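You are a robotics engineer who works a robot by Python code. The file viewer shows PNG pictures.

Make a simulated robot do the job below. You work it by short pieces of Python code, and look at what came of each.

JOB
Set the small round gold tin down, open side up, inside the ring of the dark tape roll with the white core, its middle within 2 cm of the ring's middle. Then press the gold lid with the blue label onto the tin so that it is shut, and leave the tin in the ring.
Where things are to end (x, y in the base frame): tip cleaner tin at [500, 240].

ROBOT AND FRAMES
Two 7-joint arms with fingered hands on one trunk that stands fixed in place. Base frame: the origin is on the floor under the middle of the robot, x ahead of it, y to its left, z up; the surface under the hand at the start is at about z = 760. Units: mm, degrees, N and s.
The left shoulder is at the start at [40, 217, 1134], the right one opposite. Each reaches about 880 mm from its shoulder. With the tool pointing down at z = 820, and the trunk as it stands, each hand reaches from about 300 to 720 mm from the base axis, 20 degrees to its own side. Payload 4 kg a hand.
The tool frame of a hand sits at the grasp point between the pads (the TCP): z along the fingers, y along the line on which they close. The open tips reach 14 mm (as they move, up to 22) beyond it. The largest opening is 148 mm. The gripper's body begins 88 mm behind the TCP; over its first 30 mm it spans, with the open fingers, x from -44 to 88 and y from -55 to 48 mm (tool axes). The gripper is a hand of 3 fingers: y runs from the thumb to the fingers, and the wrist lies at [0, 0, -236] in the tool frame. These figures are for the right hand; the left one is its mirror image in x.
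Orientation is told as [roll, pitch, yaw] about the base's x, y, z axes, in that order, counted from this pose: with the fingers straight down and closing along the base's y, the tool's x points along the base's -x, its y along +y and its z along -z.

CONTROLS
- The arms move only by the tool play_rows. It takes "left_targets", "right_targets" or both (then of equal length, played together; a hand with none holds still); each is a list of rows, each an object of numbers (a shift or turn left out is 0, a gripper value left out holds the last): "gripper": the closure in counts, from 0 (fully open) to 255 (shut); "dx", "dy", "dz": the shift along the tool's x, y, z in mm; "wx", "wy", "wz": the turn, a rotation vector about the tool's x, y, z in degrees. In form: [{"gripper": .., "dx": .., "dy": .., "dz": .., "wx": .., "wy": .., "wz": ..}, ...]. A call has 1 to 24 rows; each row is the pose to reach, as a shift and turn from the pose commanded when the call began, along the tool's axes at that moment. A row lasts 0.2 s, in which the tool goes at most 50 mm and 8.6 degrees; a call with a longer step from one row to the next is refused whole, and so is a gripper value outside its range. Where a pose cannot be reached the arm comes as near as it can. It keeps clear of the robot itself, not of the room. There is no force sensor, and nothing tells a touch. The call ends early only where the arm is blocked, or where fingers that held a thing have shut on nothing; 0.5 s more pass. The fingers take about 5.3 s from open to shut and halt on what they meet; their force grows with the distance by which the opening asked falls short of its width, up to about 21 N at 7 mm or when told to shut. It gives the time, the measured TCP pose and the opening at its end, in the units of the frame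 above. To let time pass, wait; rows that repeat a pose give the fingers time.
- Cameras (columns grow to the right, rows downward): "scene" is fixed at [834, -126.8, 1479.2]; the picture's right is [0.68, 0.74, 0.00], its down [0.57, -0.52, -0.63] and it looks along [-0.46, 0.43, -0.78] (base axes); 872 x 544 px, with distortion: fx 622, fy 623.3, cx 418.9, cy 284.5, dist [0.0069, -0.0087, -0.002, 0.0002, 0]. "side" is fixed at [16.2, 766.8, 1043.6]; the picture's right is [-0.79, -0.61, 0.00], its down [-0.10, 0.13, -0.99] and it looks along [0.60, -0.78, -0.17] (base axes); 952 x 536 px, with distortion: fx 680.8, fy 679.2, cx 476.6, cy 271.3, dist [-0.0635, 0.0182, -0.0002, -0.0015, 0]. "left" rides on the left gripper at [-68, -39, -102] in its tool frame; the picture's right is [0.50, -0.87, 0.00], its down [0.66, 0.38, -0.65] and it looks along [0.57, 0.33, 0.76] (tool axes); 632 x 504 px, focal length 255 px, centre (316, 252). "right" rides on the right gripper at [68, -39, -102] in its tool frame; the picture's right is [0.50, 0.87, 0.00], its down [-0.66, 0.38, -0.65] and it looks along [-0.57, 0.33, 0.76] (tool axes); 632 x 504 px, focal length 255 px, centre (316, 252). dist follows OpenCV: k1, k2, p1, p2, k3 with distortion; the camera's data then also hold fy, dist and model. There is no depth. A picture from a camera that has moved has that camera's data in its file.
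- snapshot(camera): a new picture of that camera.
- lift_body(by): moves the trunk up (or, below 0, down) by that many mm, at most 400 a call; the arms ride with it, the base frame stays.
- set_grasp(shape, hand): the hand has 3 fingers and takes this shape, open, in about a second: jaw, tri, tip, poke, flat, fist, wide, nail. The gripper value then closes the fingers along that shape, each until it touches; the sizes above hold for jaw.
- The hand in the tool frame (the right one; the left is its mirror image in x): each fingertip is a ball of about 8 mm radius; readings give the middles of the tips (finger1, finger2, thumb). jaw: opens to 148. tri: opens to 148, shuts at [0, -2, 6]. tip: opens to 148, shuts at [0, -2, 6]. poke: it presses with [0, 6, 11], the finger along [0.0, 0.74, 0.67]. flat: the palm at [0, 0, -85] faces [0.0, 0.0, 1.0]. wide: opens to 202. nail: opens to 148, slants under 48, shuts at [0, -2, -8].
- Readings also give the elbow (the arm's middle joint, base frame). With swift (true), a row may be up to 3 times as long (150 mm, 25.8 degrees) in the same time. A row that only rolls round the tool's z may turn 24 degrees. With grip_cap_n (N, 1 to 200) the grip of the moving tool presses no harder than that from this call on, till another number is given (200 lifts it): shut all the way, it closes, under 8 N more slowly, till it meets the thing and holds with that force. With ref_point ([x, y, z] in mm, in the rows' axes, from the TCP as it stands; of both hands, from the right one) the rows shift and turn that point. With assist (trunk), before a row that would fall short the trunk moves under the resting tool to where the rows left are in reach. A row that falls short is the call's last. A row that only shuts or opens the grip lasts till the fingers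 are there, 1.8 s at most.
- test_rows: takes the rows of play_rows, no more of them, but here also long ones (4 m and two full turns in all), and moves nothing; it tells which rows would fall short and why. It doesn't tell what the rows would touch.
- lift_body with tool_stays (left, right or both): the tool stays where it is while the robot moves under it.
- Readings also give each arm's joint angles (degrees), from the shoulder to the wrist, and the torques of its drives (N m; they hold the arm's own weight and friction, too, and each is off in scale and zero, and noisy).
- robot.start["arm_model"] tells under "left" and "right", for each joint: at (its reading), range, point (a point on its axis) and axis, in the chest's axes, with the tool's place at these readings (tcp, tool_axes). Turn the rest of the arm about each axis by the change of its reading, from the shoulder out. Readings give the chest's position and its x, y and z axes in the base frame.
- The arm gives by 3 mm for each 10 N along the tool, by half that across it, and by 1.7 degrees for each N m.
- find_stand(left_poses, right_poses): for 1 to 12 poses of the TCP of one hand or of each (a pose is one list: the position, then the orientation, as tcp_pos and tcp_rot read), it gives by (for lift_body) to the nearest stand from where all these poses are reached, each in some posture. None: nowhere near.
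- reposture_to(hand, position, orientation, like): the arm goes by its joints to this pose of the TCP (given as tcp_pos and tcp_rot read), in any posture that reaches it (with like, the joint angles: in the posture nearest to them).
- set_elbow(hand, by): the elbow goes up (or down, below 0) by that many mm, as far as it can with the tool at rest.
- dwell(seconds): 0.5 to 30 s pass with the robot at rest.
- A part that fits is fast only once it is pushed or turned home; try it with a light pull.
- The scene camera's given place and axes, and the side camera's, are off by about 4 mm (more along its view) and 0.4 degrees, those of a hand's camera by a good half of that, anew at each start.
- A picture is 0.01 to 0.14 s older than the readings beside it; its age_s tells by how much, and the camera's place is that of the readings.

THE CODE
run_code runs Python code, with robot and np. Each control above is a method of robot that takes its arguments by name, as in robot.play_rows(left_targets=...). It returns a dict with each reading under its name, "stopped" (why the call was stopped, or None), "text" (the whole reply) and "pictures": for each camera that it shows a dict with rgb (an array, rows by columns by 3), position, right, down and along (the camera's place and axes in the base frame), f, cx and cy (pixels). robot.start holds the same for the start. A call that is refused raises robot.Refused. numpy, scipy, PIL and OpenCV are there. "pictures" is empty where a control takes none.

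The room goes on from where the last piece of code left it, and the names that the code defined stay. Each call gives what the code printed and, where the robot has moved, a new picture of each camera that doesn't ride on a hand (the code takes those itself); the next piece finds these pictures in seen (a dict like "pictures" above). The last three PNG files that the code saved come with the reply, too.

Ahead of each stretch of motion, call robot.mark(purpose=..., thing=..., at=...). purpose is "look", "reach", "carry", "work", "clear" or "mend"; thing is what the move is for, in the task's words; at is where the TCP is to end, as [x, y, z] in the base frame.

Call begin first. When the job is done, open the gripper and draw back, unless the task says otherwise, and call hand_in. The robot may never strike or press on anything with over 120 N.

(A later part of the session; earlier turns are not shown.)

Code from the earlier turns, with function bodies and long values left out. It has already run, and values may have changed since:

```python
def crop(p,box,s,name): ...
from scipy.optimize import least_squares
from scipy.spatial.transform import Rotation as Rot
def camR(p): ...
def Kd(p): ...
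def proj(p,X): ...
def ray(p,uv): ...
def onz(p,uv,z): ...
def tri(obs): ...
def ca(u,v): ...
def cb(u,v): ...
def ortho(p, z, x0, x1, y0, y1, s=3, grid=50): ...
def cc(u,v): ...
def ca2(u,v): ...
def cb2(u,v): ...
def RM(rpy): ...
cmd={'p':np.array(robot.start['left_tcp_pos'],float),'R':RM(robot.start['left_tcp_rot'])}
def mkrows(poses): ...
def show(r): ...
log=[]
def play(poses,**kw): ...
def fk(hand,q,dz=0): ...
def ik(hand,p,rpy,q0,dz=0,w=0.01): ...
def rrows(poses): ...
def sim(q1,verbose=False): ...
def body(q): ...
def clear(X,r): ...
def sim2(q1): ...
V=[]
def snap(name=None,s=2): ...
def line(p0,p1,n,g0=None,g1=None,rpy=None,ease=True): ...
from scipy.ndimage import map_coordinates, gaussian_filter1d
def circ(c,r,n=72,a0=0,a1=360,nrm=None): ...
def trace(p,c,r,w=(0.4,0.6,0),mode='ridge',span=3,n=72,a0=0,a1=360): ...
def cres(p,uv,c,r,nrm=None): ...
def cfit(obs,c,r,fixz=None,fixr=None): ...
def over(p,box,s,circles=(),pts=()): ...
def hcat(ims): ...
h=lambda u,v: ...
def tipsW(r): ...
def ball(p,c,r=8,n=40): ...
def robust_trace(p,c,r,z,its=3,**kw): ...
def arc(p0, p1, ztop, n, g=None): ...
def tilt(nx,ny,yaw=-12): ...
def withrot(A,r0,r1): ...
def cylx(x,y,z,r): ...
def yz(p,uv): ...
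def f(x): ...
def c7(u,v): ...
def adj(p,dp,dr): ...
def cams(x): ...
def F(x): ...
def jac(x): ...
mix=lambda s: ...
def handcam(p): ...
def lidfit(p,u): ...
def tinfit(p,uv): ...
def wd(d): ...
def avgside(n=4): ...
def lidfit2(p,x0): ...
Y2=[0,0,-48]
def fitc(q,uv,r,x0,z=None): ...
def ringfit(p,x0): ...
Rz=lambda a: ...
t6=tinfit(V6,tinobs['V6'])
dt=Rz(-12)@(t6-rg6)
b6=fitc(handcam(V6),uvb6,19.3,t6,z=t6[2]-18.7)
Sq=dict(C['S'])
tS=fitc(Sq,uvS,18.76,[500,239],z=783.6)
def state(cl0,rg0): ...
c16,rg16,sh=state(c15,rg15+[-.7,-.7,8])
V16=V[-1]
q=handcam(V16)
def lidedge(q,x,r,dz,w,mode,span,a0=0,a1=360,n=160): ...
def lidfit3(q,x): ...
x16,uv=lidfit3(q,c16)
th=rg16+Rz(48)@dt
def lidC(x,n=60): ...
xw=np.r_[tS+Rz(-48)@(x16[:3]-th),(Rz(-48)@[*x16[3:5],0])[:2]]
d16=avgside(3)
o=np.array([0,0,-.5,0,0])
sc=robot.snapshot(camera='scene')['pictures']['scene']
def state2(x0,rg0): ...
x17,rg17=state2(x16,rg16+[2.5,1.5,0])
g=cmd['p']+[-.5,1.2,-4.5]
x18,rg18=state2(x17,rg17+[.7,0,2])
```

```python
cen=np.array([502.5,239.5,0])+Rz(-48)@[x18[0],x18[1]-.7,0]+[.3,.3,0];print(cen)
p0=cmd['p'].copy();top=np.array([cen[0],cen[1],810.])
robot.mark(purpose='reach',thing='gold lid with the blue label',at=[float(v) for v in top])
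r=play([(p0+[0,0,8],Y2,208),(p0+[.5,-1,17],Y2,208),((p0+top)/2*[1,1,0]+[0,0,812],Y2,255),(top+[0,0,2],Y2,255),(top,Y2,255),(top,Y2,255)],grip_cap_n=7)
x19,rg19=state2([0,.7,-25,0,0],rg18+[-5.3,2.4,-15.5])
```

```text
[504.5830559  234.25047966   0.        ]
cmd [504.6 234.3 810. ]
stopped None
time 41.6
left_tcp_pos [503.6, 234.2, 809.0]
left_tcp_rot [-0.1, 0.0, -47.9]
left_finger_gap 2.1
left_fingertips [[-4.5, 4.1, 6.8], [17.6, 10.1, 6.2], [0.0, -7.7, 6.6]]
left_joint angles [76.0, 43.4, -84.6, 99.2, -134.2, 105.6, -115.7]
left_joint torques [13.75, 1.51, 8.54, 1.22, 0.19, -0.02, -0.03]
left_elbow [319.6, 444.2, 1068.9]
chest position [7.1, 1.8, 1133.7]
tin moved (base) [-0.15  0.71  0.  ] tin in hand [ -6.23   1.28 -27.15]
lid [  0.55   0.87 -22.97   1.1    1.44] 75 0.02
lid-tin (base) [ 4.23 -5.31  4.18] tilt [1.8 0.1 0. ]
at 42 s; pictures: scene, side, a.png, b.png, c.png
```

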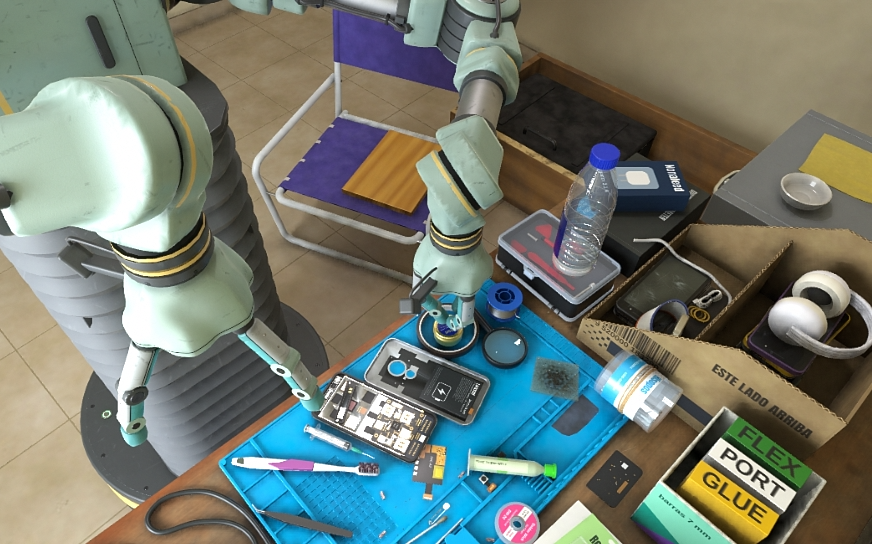

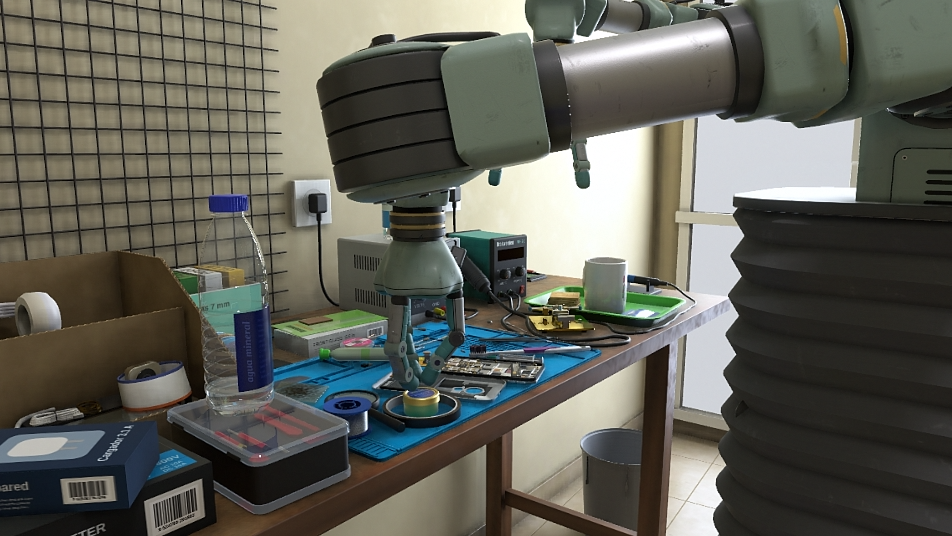

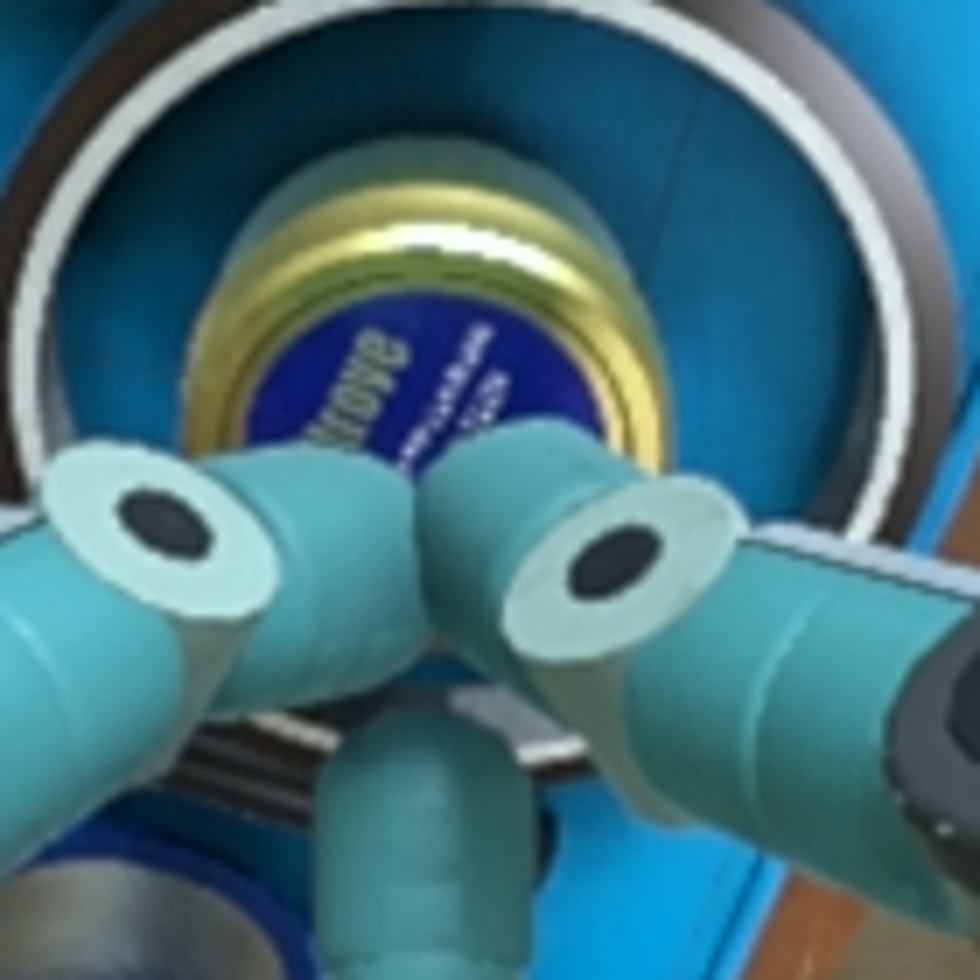

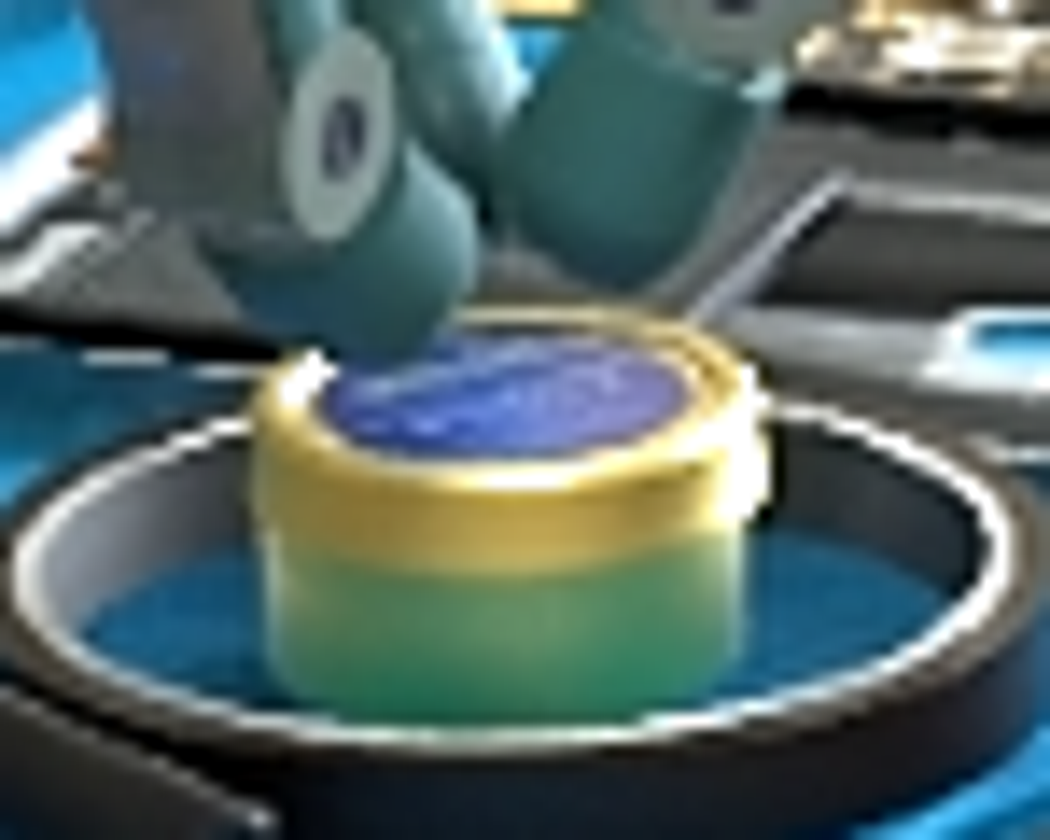

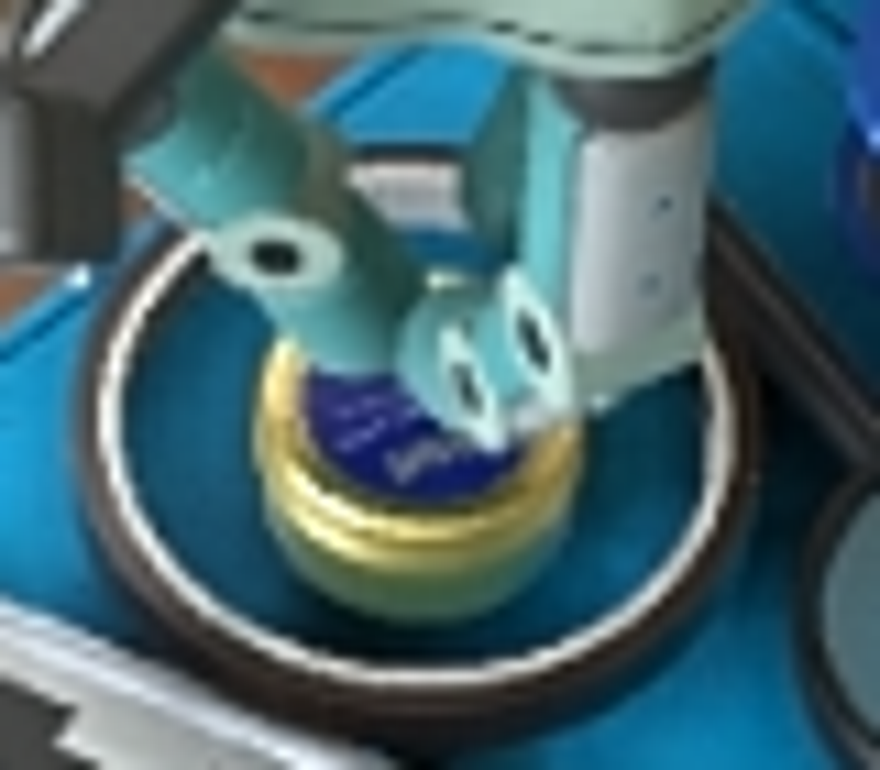

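```python
V19=V[-1];p=snap();dif=np.abs(p['rgb'][235:290,295:330].astype(int)-V19['rgb'][235:290,295:330]).mean();print('finger change',dif)
dA=avgside(4)
if dif<5:
    g=cmd['p']+[1.5,-4.3,-8]
    robot.mark(purpose='work',thing='gold lid with the blue label',at=[float(g[0]),float(g[1]),797])
    r=play([(cmd['p']+[1,-3,-1.5],Y2,None),(g+[0,0,3.5],Y2,None),(g,Y2,None)])
    x20,rg20=state2(np.r_[x19[:3]+[-4.2,1.7,7],0,0],rg19+[-4.2,1.7,7])
else: over(p,(250,145,390,285),7).save('a.png')
```

```text
finger change 7.620432900432901
at 42 s; pictures: a.png
```

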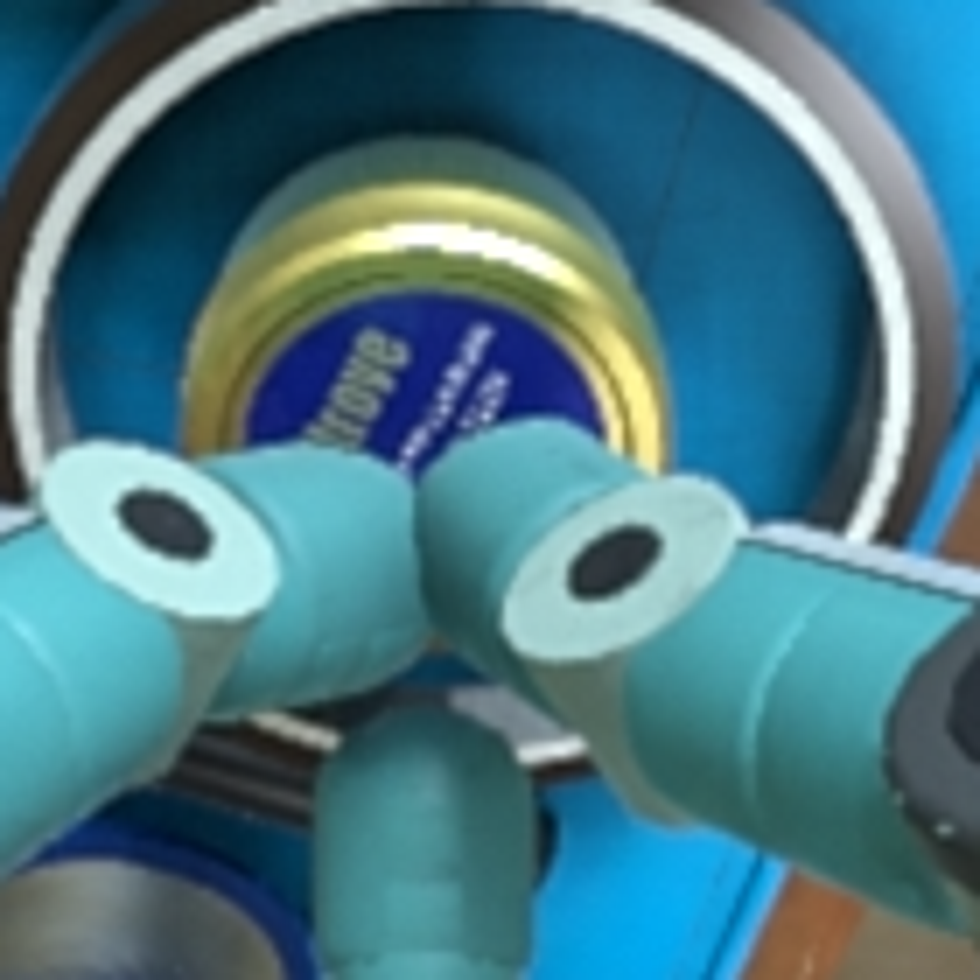

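```python
g=cmd['p']+[1.5,-4.3,-8]
robot.mark(purpose='work',thing='gold lid with the blue label',at=[float(g[0]),float(g[1]),797])
r=play([(cmd['p']+[1,-3,-1.5],Y2,None),(g+[0,0,3.5],Y2,None),(g,Y2,None)])
x20,rg20=state2(np.r_[x19[:3]+[-4.2,1.7,7],0,0],rg19+[-4.2,1.7,7])
```

```text
cmd [506.1 230.  802. ]
stopped None
time 42.8
left_tcp_pos [506.3, 229.3, 801.1]
left_tcp_rot [0.0, 0.0, -47.9]
left_finger_gap 0.0
left_fingertips [[-5.3, 5.5, 7.0], [7.9, 4.0, 6.5], [0.1, -6.0, 6.5]]
left_joint angles [75.3, 42.6, -84.8, 98.4, -134.5, 104.8, -115.2]
left_joint torques [13.95, 2.38, 8.65, 0.4, 0.21, -0.18, -0.03]
left_elbow [319.7, 442.7, 1061.4]
chest position [7.1, 1.9, 1133.7]
tin moved (base) [-1.16  1.43  0.  ] tin in hand [-11.64   2.59 -19.23]
lid [ 2.59 -0.43 -1.07 16.42  3.57] 26 0.08
lid-tin (base) [  7.28 -12.59  18.16] tilt [13.6 -9.8  0. ]
at 43 s; pictures: scene, side, a.png, b.png, c.png
```

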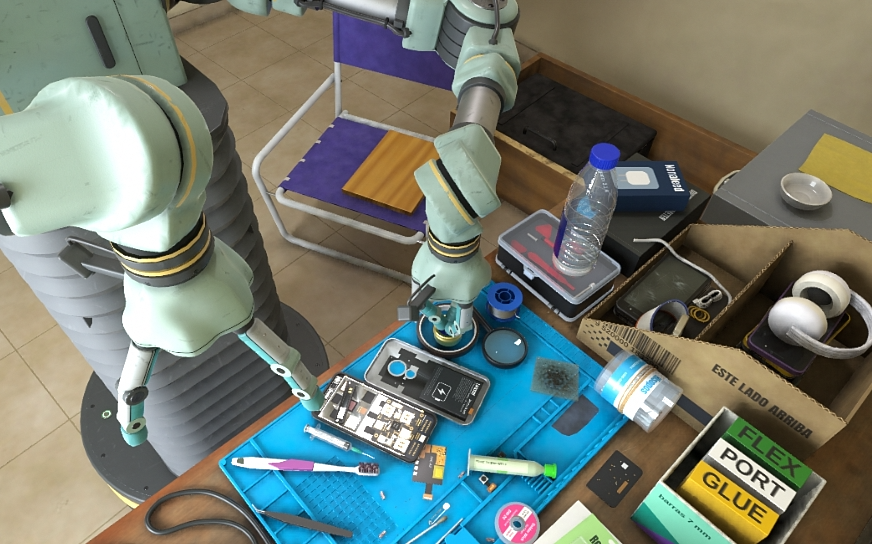

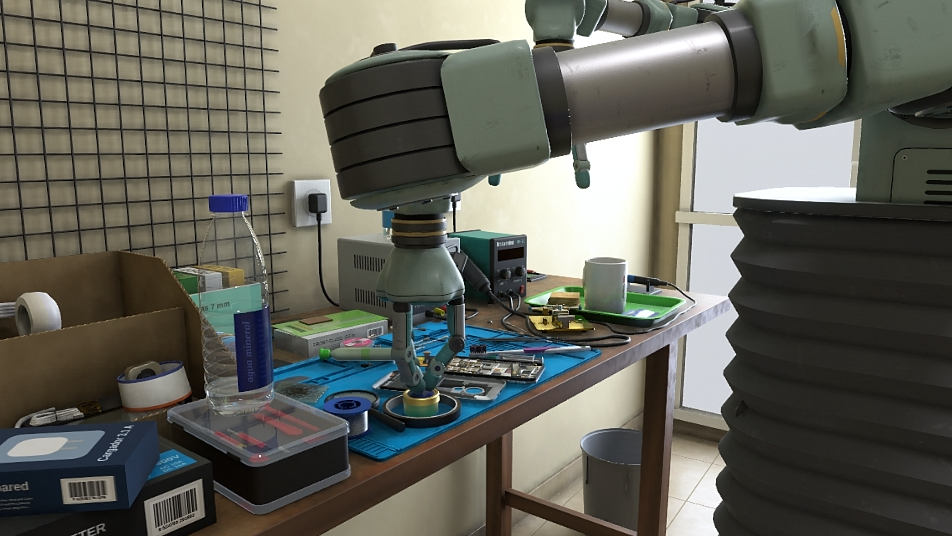

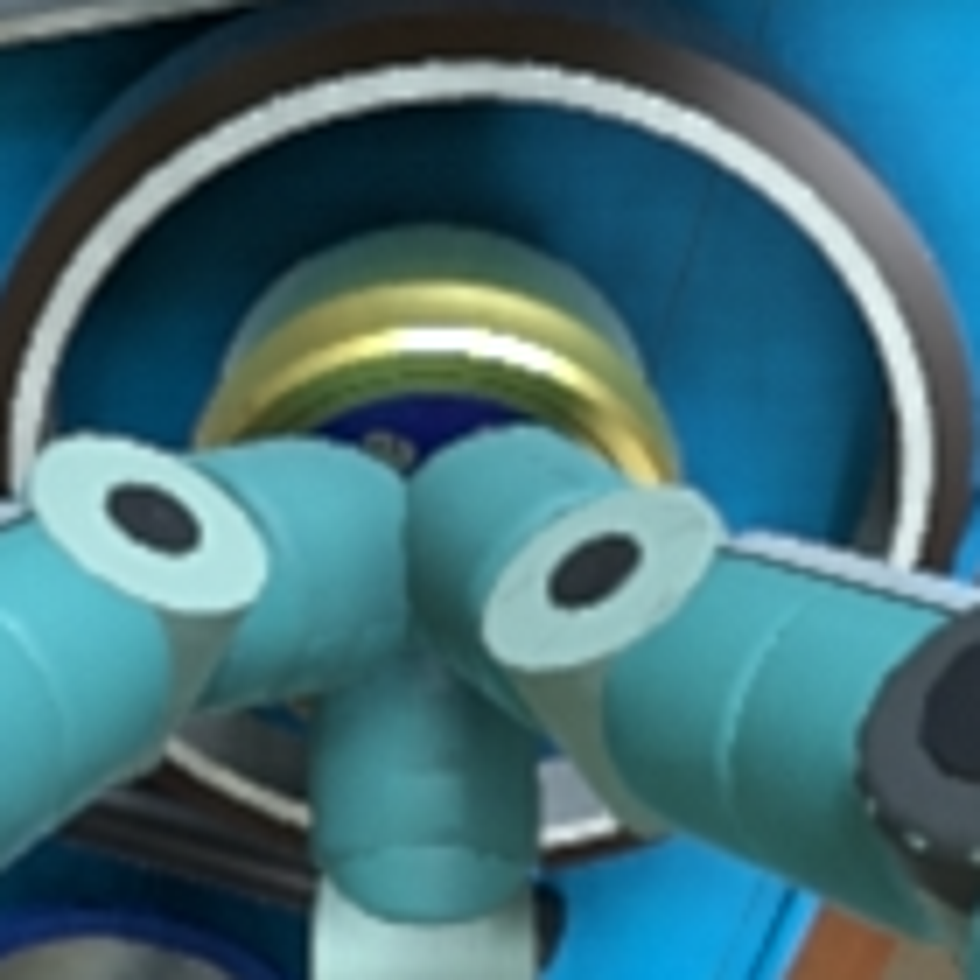

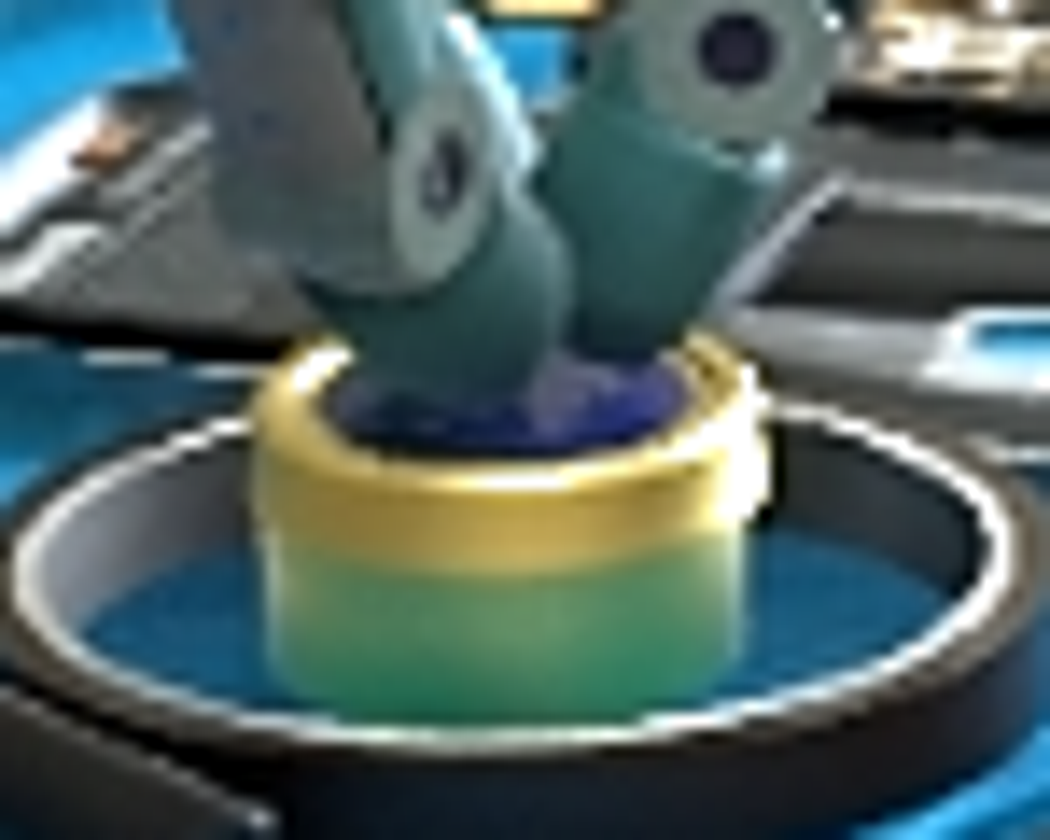

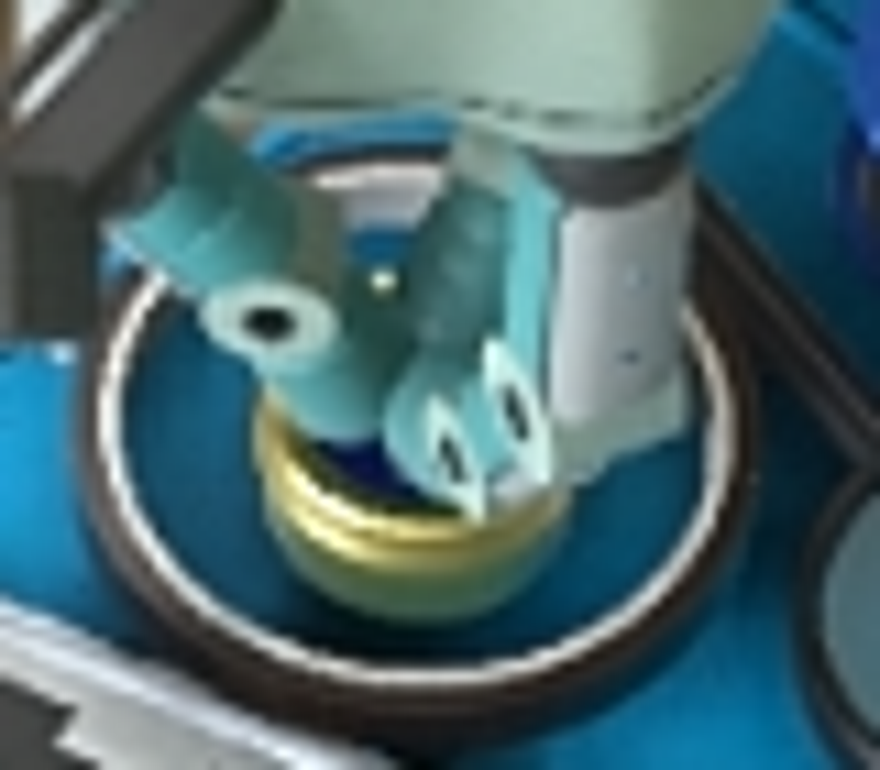

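```python
lidh=x19[:3]+rg20-rg19;sh=Rz(-48)@(lidh-[-.9,1.9,0]);print(lidh,sh)
g0=cmd['p']+[sh[0],sh[1],0]
robot.mark(purpose='work',thing='gold lid with the blue label',at=[float(g0[0]),float(g0[1]),795])
r=play([(g0+[0,0,z],Y2,None) for z in (0,-1.5,-4,-7,-10,-12)])
def look(prev):
    p=snap();d=avgside(4)
    over(p,(250,145,390,285),7).save('a.png')
    hcat([over(wd(prev),(395,375,450,425),13),over(wd(d),(395,375,450,425),13)]).save('b.png')
    sc=robot.snapshot(camera='scene')['pictures']['scene'];over(sc,(410,290,490,360),11).save('c.png')
    for dd in (prev,d):
        a=dd['rgb'][398:412,417:426].mean(1);v=a[:,0]/a[:,1];print(v.round(2))
    return d
dB=look(dA)
```

```text
[ -3.64368953   2.44200621 -15.0468391 ] [ -1.43309753   2.40163162 -15.0468391 ]
cmd [504.6 232.4 790. ]
stopped None
time 44.3
left_tcp_pos [506.0, 231.0, 799.4]
left_tcp_rot [0.0, -0.4, -47.8]
left_finger_gap 0.0
left_fingertips [[-3.7, 4.0, 5.5], [7.9, 4.0, 6.5], [0.6, -5.9, 5.9]]
left_joint angles [74.7, 42.9, -84.8, 98.2, -134.6, 103.9, -115.2]
left_joint torques [7.75, 1.34, 2.03, -0.7, 0.21, -0.46, -0.09]
left_elbow [321.8, 441.9, 1059.6]
chest position [3.2, 0.1, 1132.2]
[1.   1.05 1.14 1.16 1.16 1.15 1.11 1.02 0.86 0.73 0.69 0.68 0.66 0.61]
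[0.84 1.05 1.05 1.14 1.15 1.15 1.14 1.12 1.05 0.9  0.76 0.7  0.68 0.64]
at 44 s; pictures: scene, side, a.png, b.png, c.png
```

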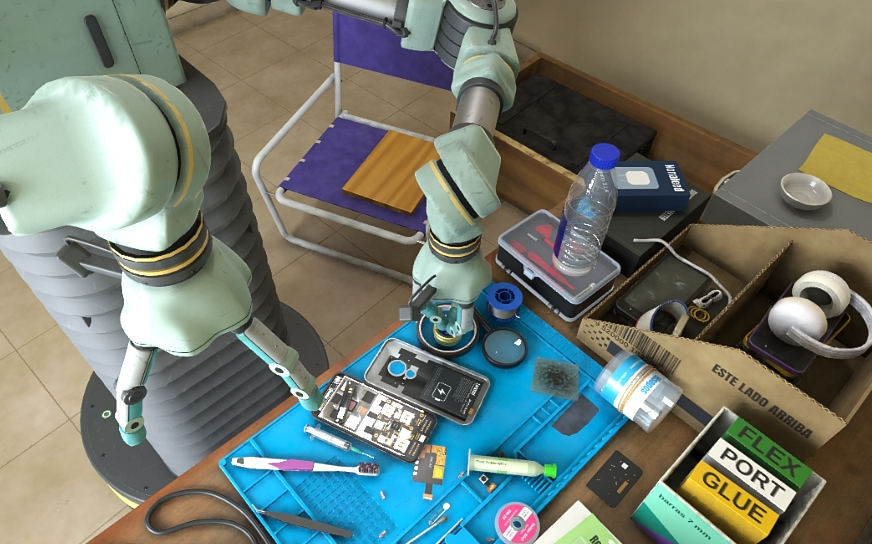

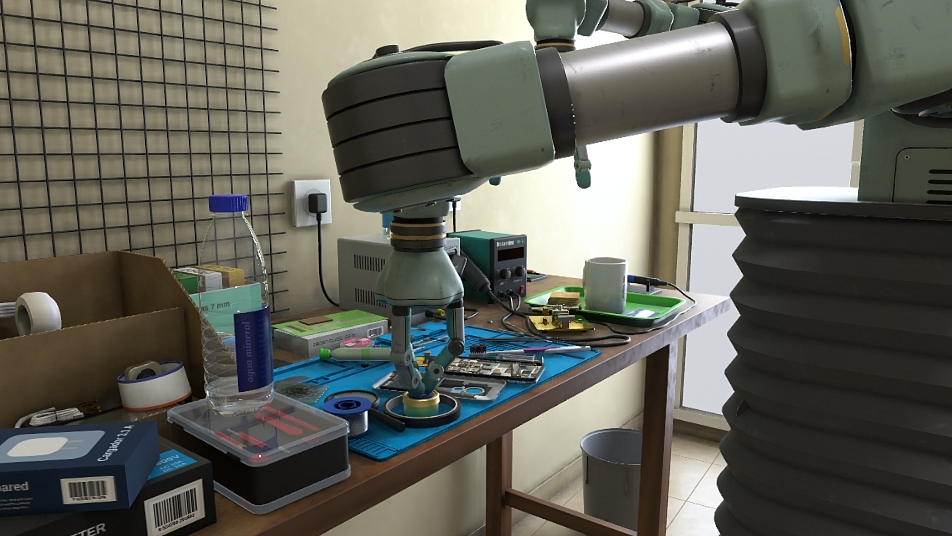

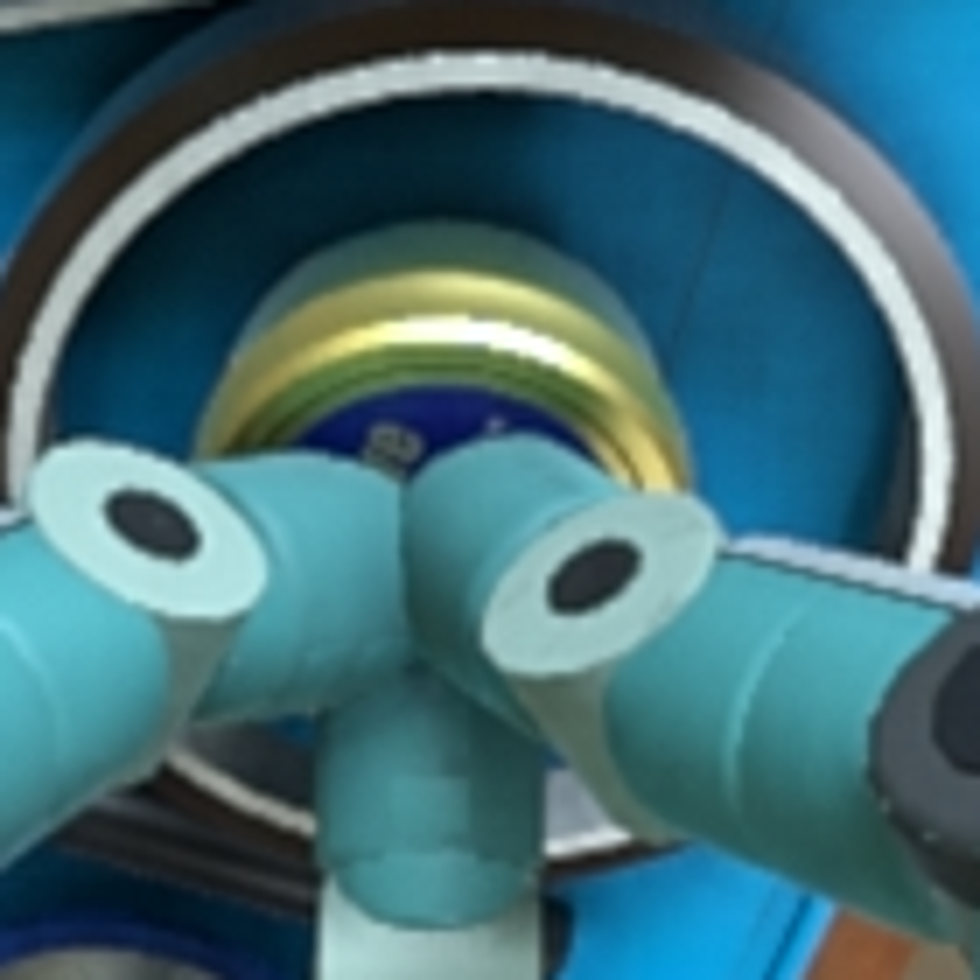

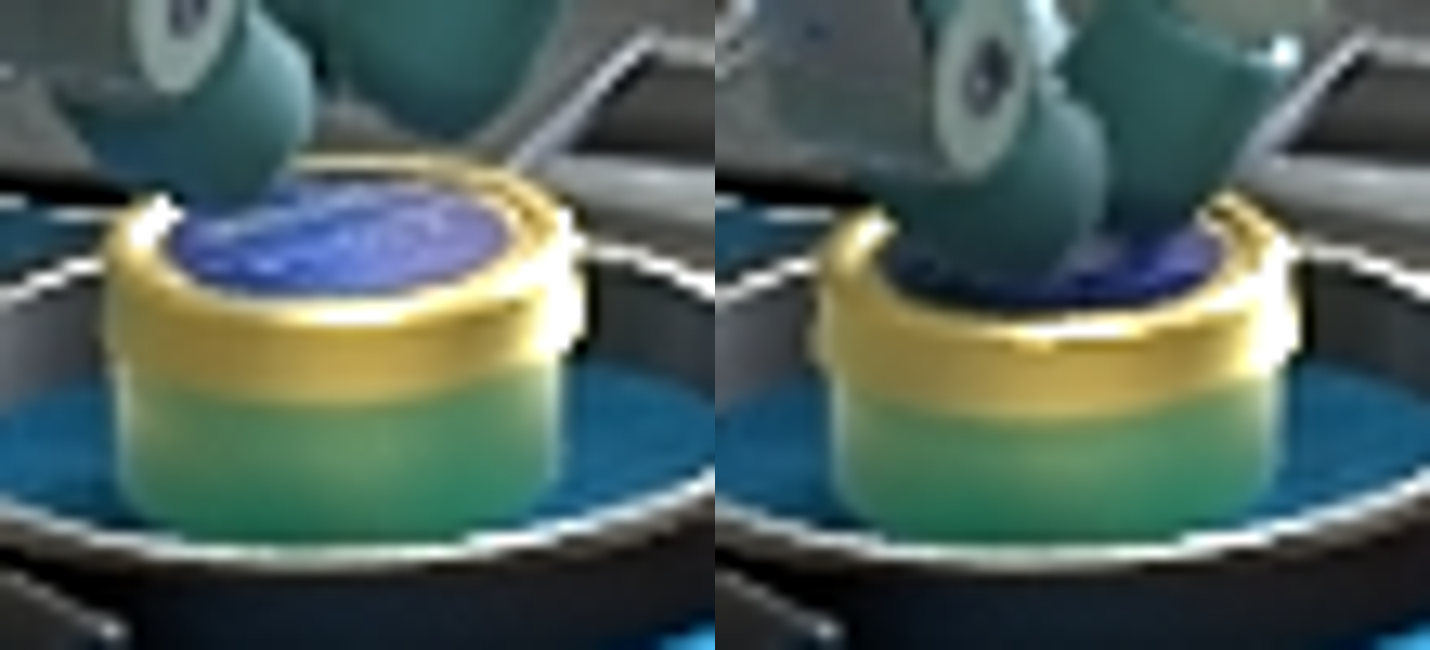

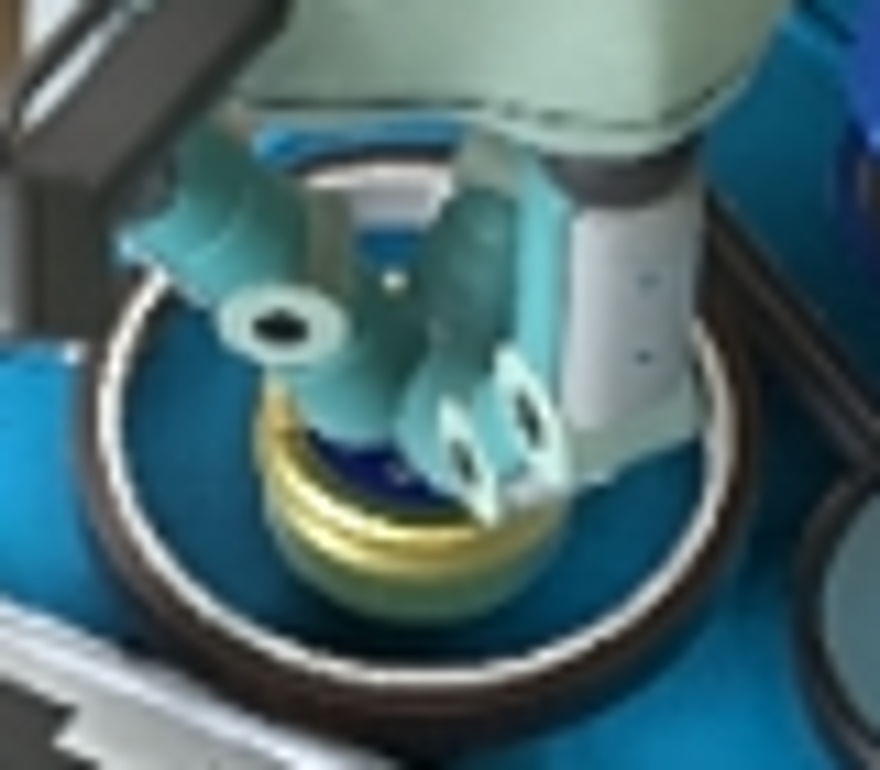

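```python
r=play([(cmd['p']+[0,0,z],Y2,None) for z in (-2.5,-4.5,-6)])
dC=look(dB)
def force(r,r0):
    q=np.array(r['left_joint angles']);J=np.array([(fk('left',q+np.eye(7)[i]*.01)[0]-fk('left',q)[0])/np.radians(.01)/1000 for i in range(7)])
    d=np.array(r['left_joint torques'])-r0['left_joint torques'];w=1/np.array([1,1,.6,.6,.15,.15,.15])
    return np.linalg.lstsq(J*w[:,None],d*w,rcond=None)[0].round(1),J[:,2].round(2)
print(force(log[-2][1],log[-3][1]),force(r,log[-3][1]))
```

```text
cmd [504.6 232.4 784. ]
stopped None
time 45.0
left_tcp_pos [506.0, 230.8, 799.1]
left_tcp_rot [0.2, -0.5, -47.7]
left_finger_gap 0.0
left_fingertips [[-3.7, 4.0, 5.5], [7.9, 4.0, 6.5], [0.6, -5.9, 5.9]]
left_joint angles [74.6, 42.8, -84.8, 98.0, -134.7, 103.6, -115.2]
left_joint torques [2.76, -0.17, -1.96, -0.84, 0.29, -0.7, -0.03]
left_elbow [321.8, 441.9, 1059.6]
chest position [2.2, 0.3, 1133.2]
[0.84 1.05 1.05 1.14 1.15 1.15 1.14 1.12 1.05 0.9  0.76 0.7  0.68 0.64]
[0.84 1.05 1.05 1.13 1.16 1.15 1.15 1.12 1.05 0.91 0.77 0.7  0.68 0.64]
(array([  1. ,  -1.1, -19. ]), array([ 0.46,  0.  ,  0.3 ,  0.06, -0.  , -0.  ,  0.  ])) (array([  1.8,  -2.9, -32. ]), array([ 0.46,  0.  ,  0.3 ,  0.06, -0.  , -0.  ,  0.  ]))
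at 45 s; pictures: scene, side, a.png, b.png, c.png
```

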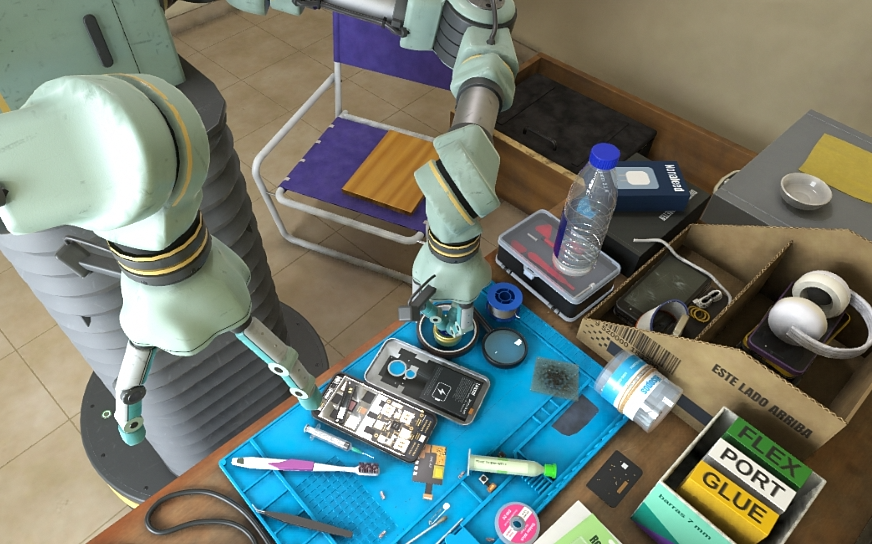

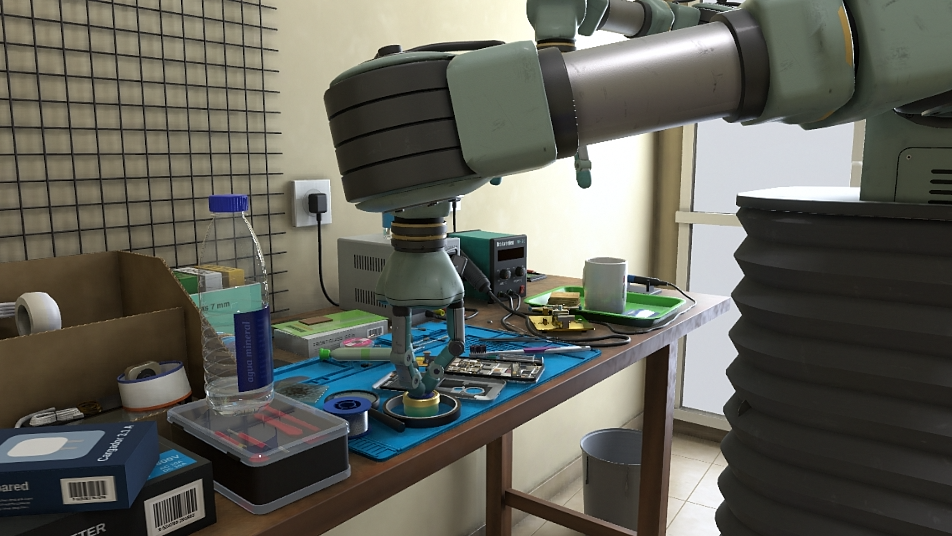

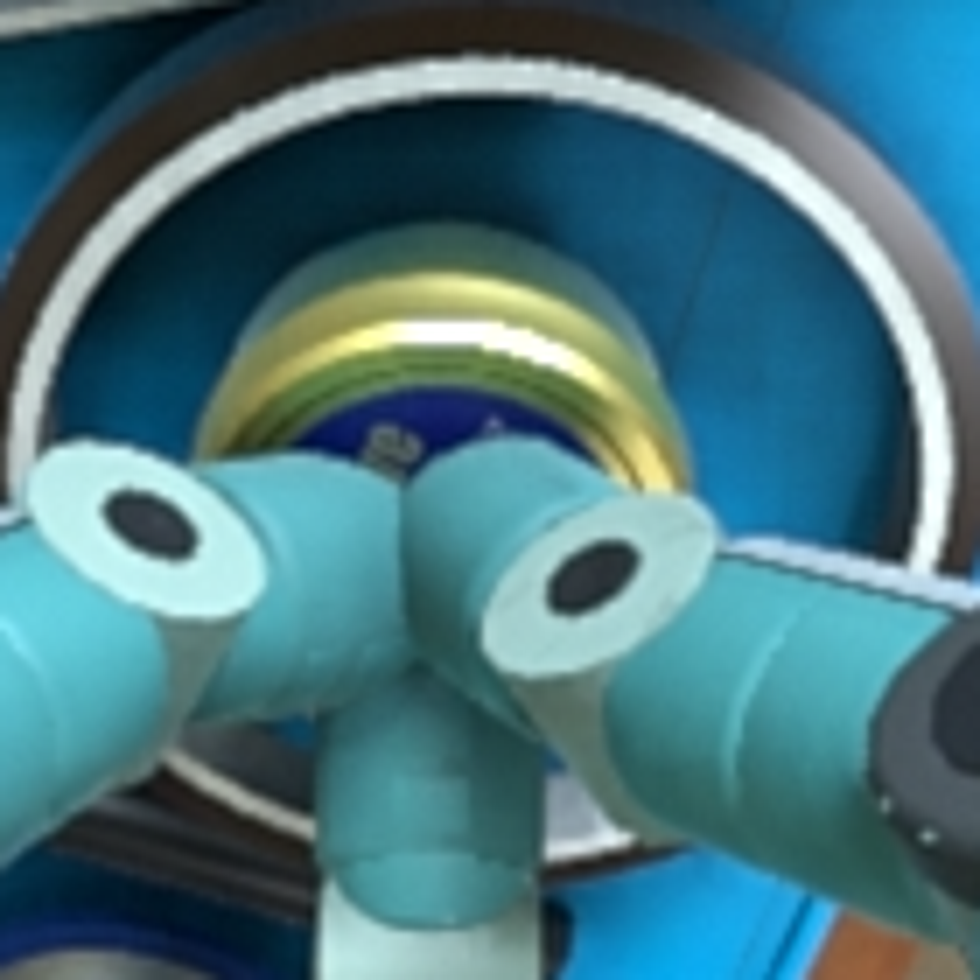

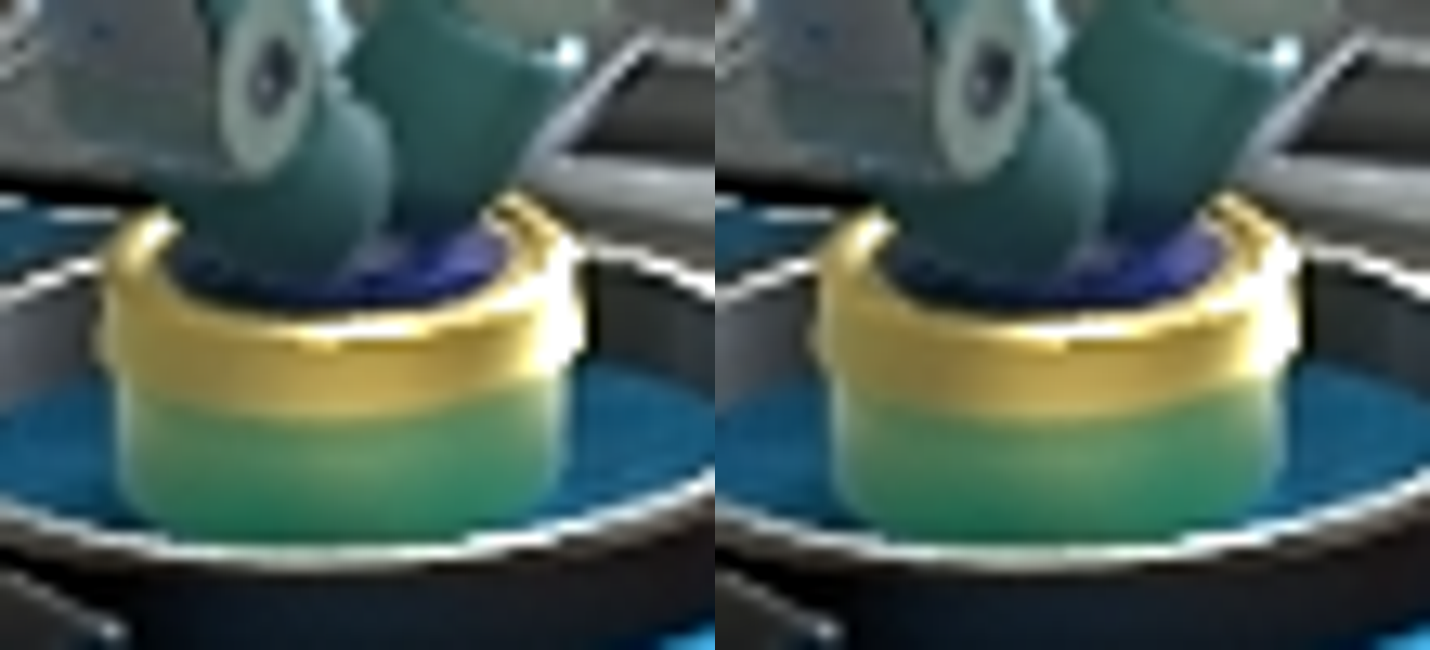

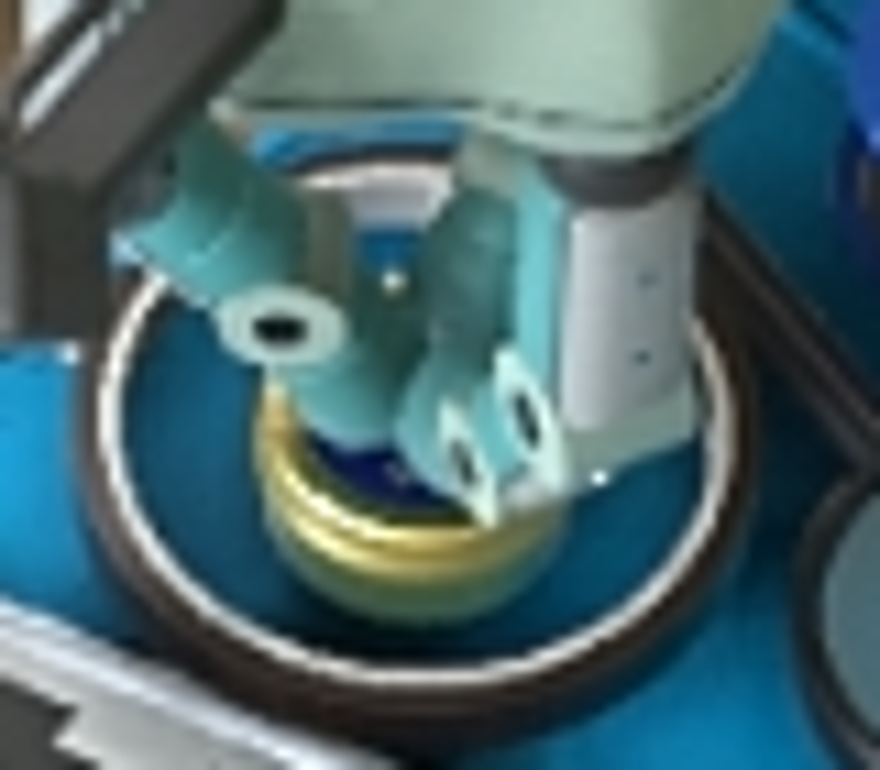

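```python
Y3=[0,0,-18];p0=cmd['p'].copy();top=np.array([504.6,233.7,807.])
robot.mark(purpose='reach',thing='gold lid with the blue label',at=[504.6,233.7,788])
A=[(p0+[0,0,9],Y2,None),(p0+[0,0,19],Y2,None),(top+[0,0,1],Y2,255)]
for i in range(1,9): A.append((top+[0,0,1-i*.5],[0,0,-48+30*i/8],255-(255-176)*min(1,i/7)))
r=play(A)
dD=look(dC)
Vx=V[-1];x21,_=lidfit3(handcam(Vx),[0,.7,-18.5,0,0]);rg21,_=ringfit(Vx,[-5.3,3.5,-29]);print(rg21,Rz(-18)@(x21[:3]-rg21))
```

```text
cmd [504.6 233.7 804. ]
stopped None
time 47.7
left_tcp_pos [504.3, 233.7, 802.7]
left_tcp_rot [-0.3, 0.1, -18.2]
left_finger_gap 44.3
left_fingertips [[-26.5, 15.1, 6.6], [26.1, 14.9, 6.3], [0.3, -30.6, 6.4]]
left_joint angles [71.8, 42.7, -79.4, 98.7, -138.7, 109.5, -88.8]
left_joint torques [13.81, 1.84, 9.02, 1.07, 0.13, 0.11, 0.01]
left_elbow [314.8, 443.4, 1048.3]
chest position [6.1, 0.3, 1133.0]
[0.84 1.05 1.05 1.13 1.16 1.15 1.15 1.12 1.05 0.91 0.77 0.7  0.68 0.64]
[0.61 0.82 1.   1.1  1.14 1.14 1.14 1.1  1.02 0.87 0.74 0.7  0.68 0.64]
lid [ -0.57   1.12 -18.51   0.56  -0.81] 160 0.1
[ -5.69940762   3.38358513 -29.40051241] [ 4.18069978 -3.73719668 10.88567963]
at 48 s; pictures: scene, side, a.png, b.png, c.png
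```

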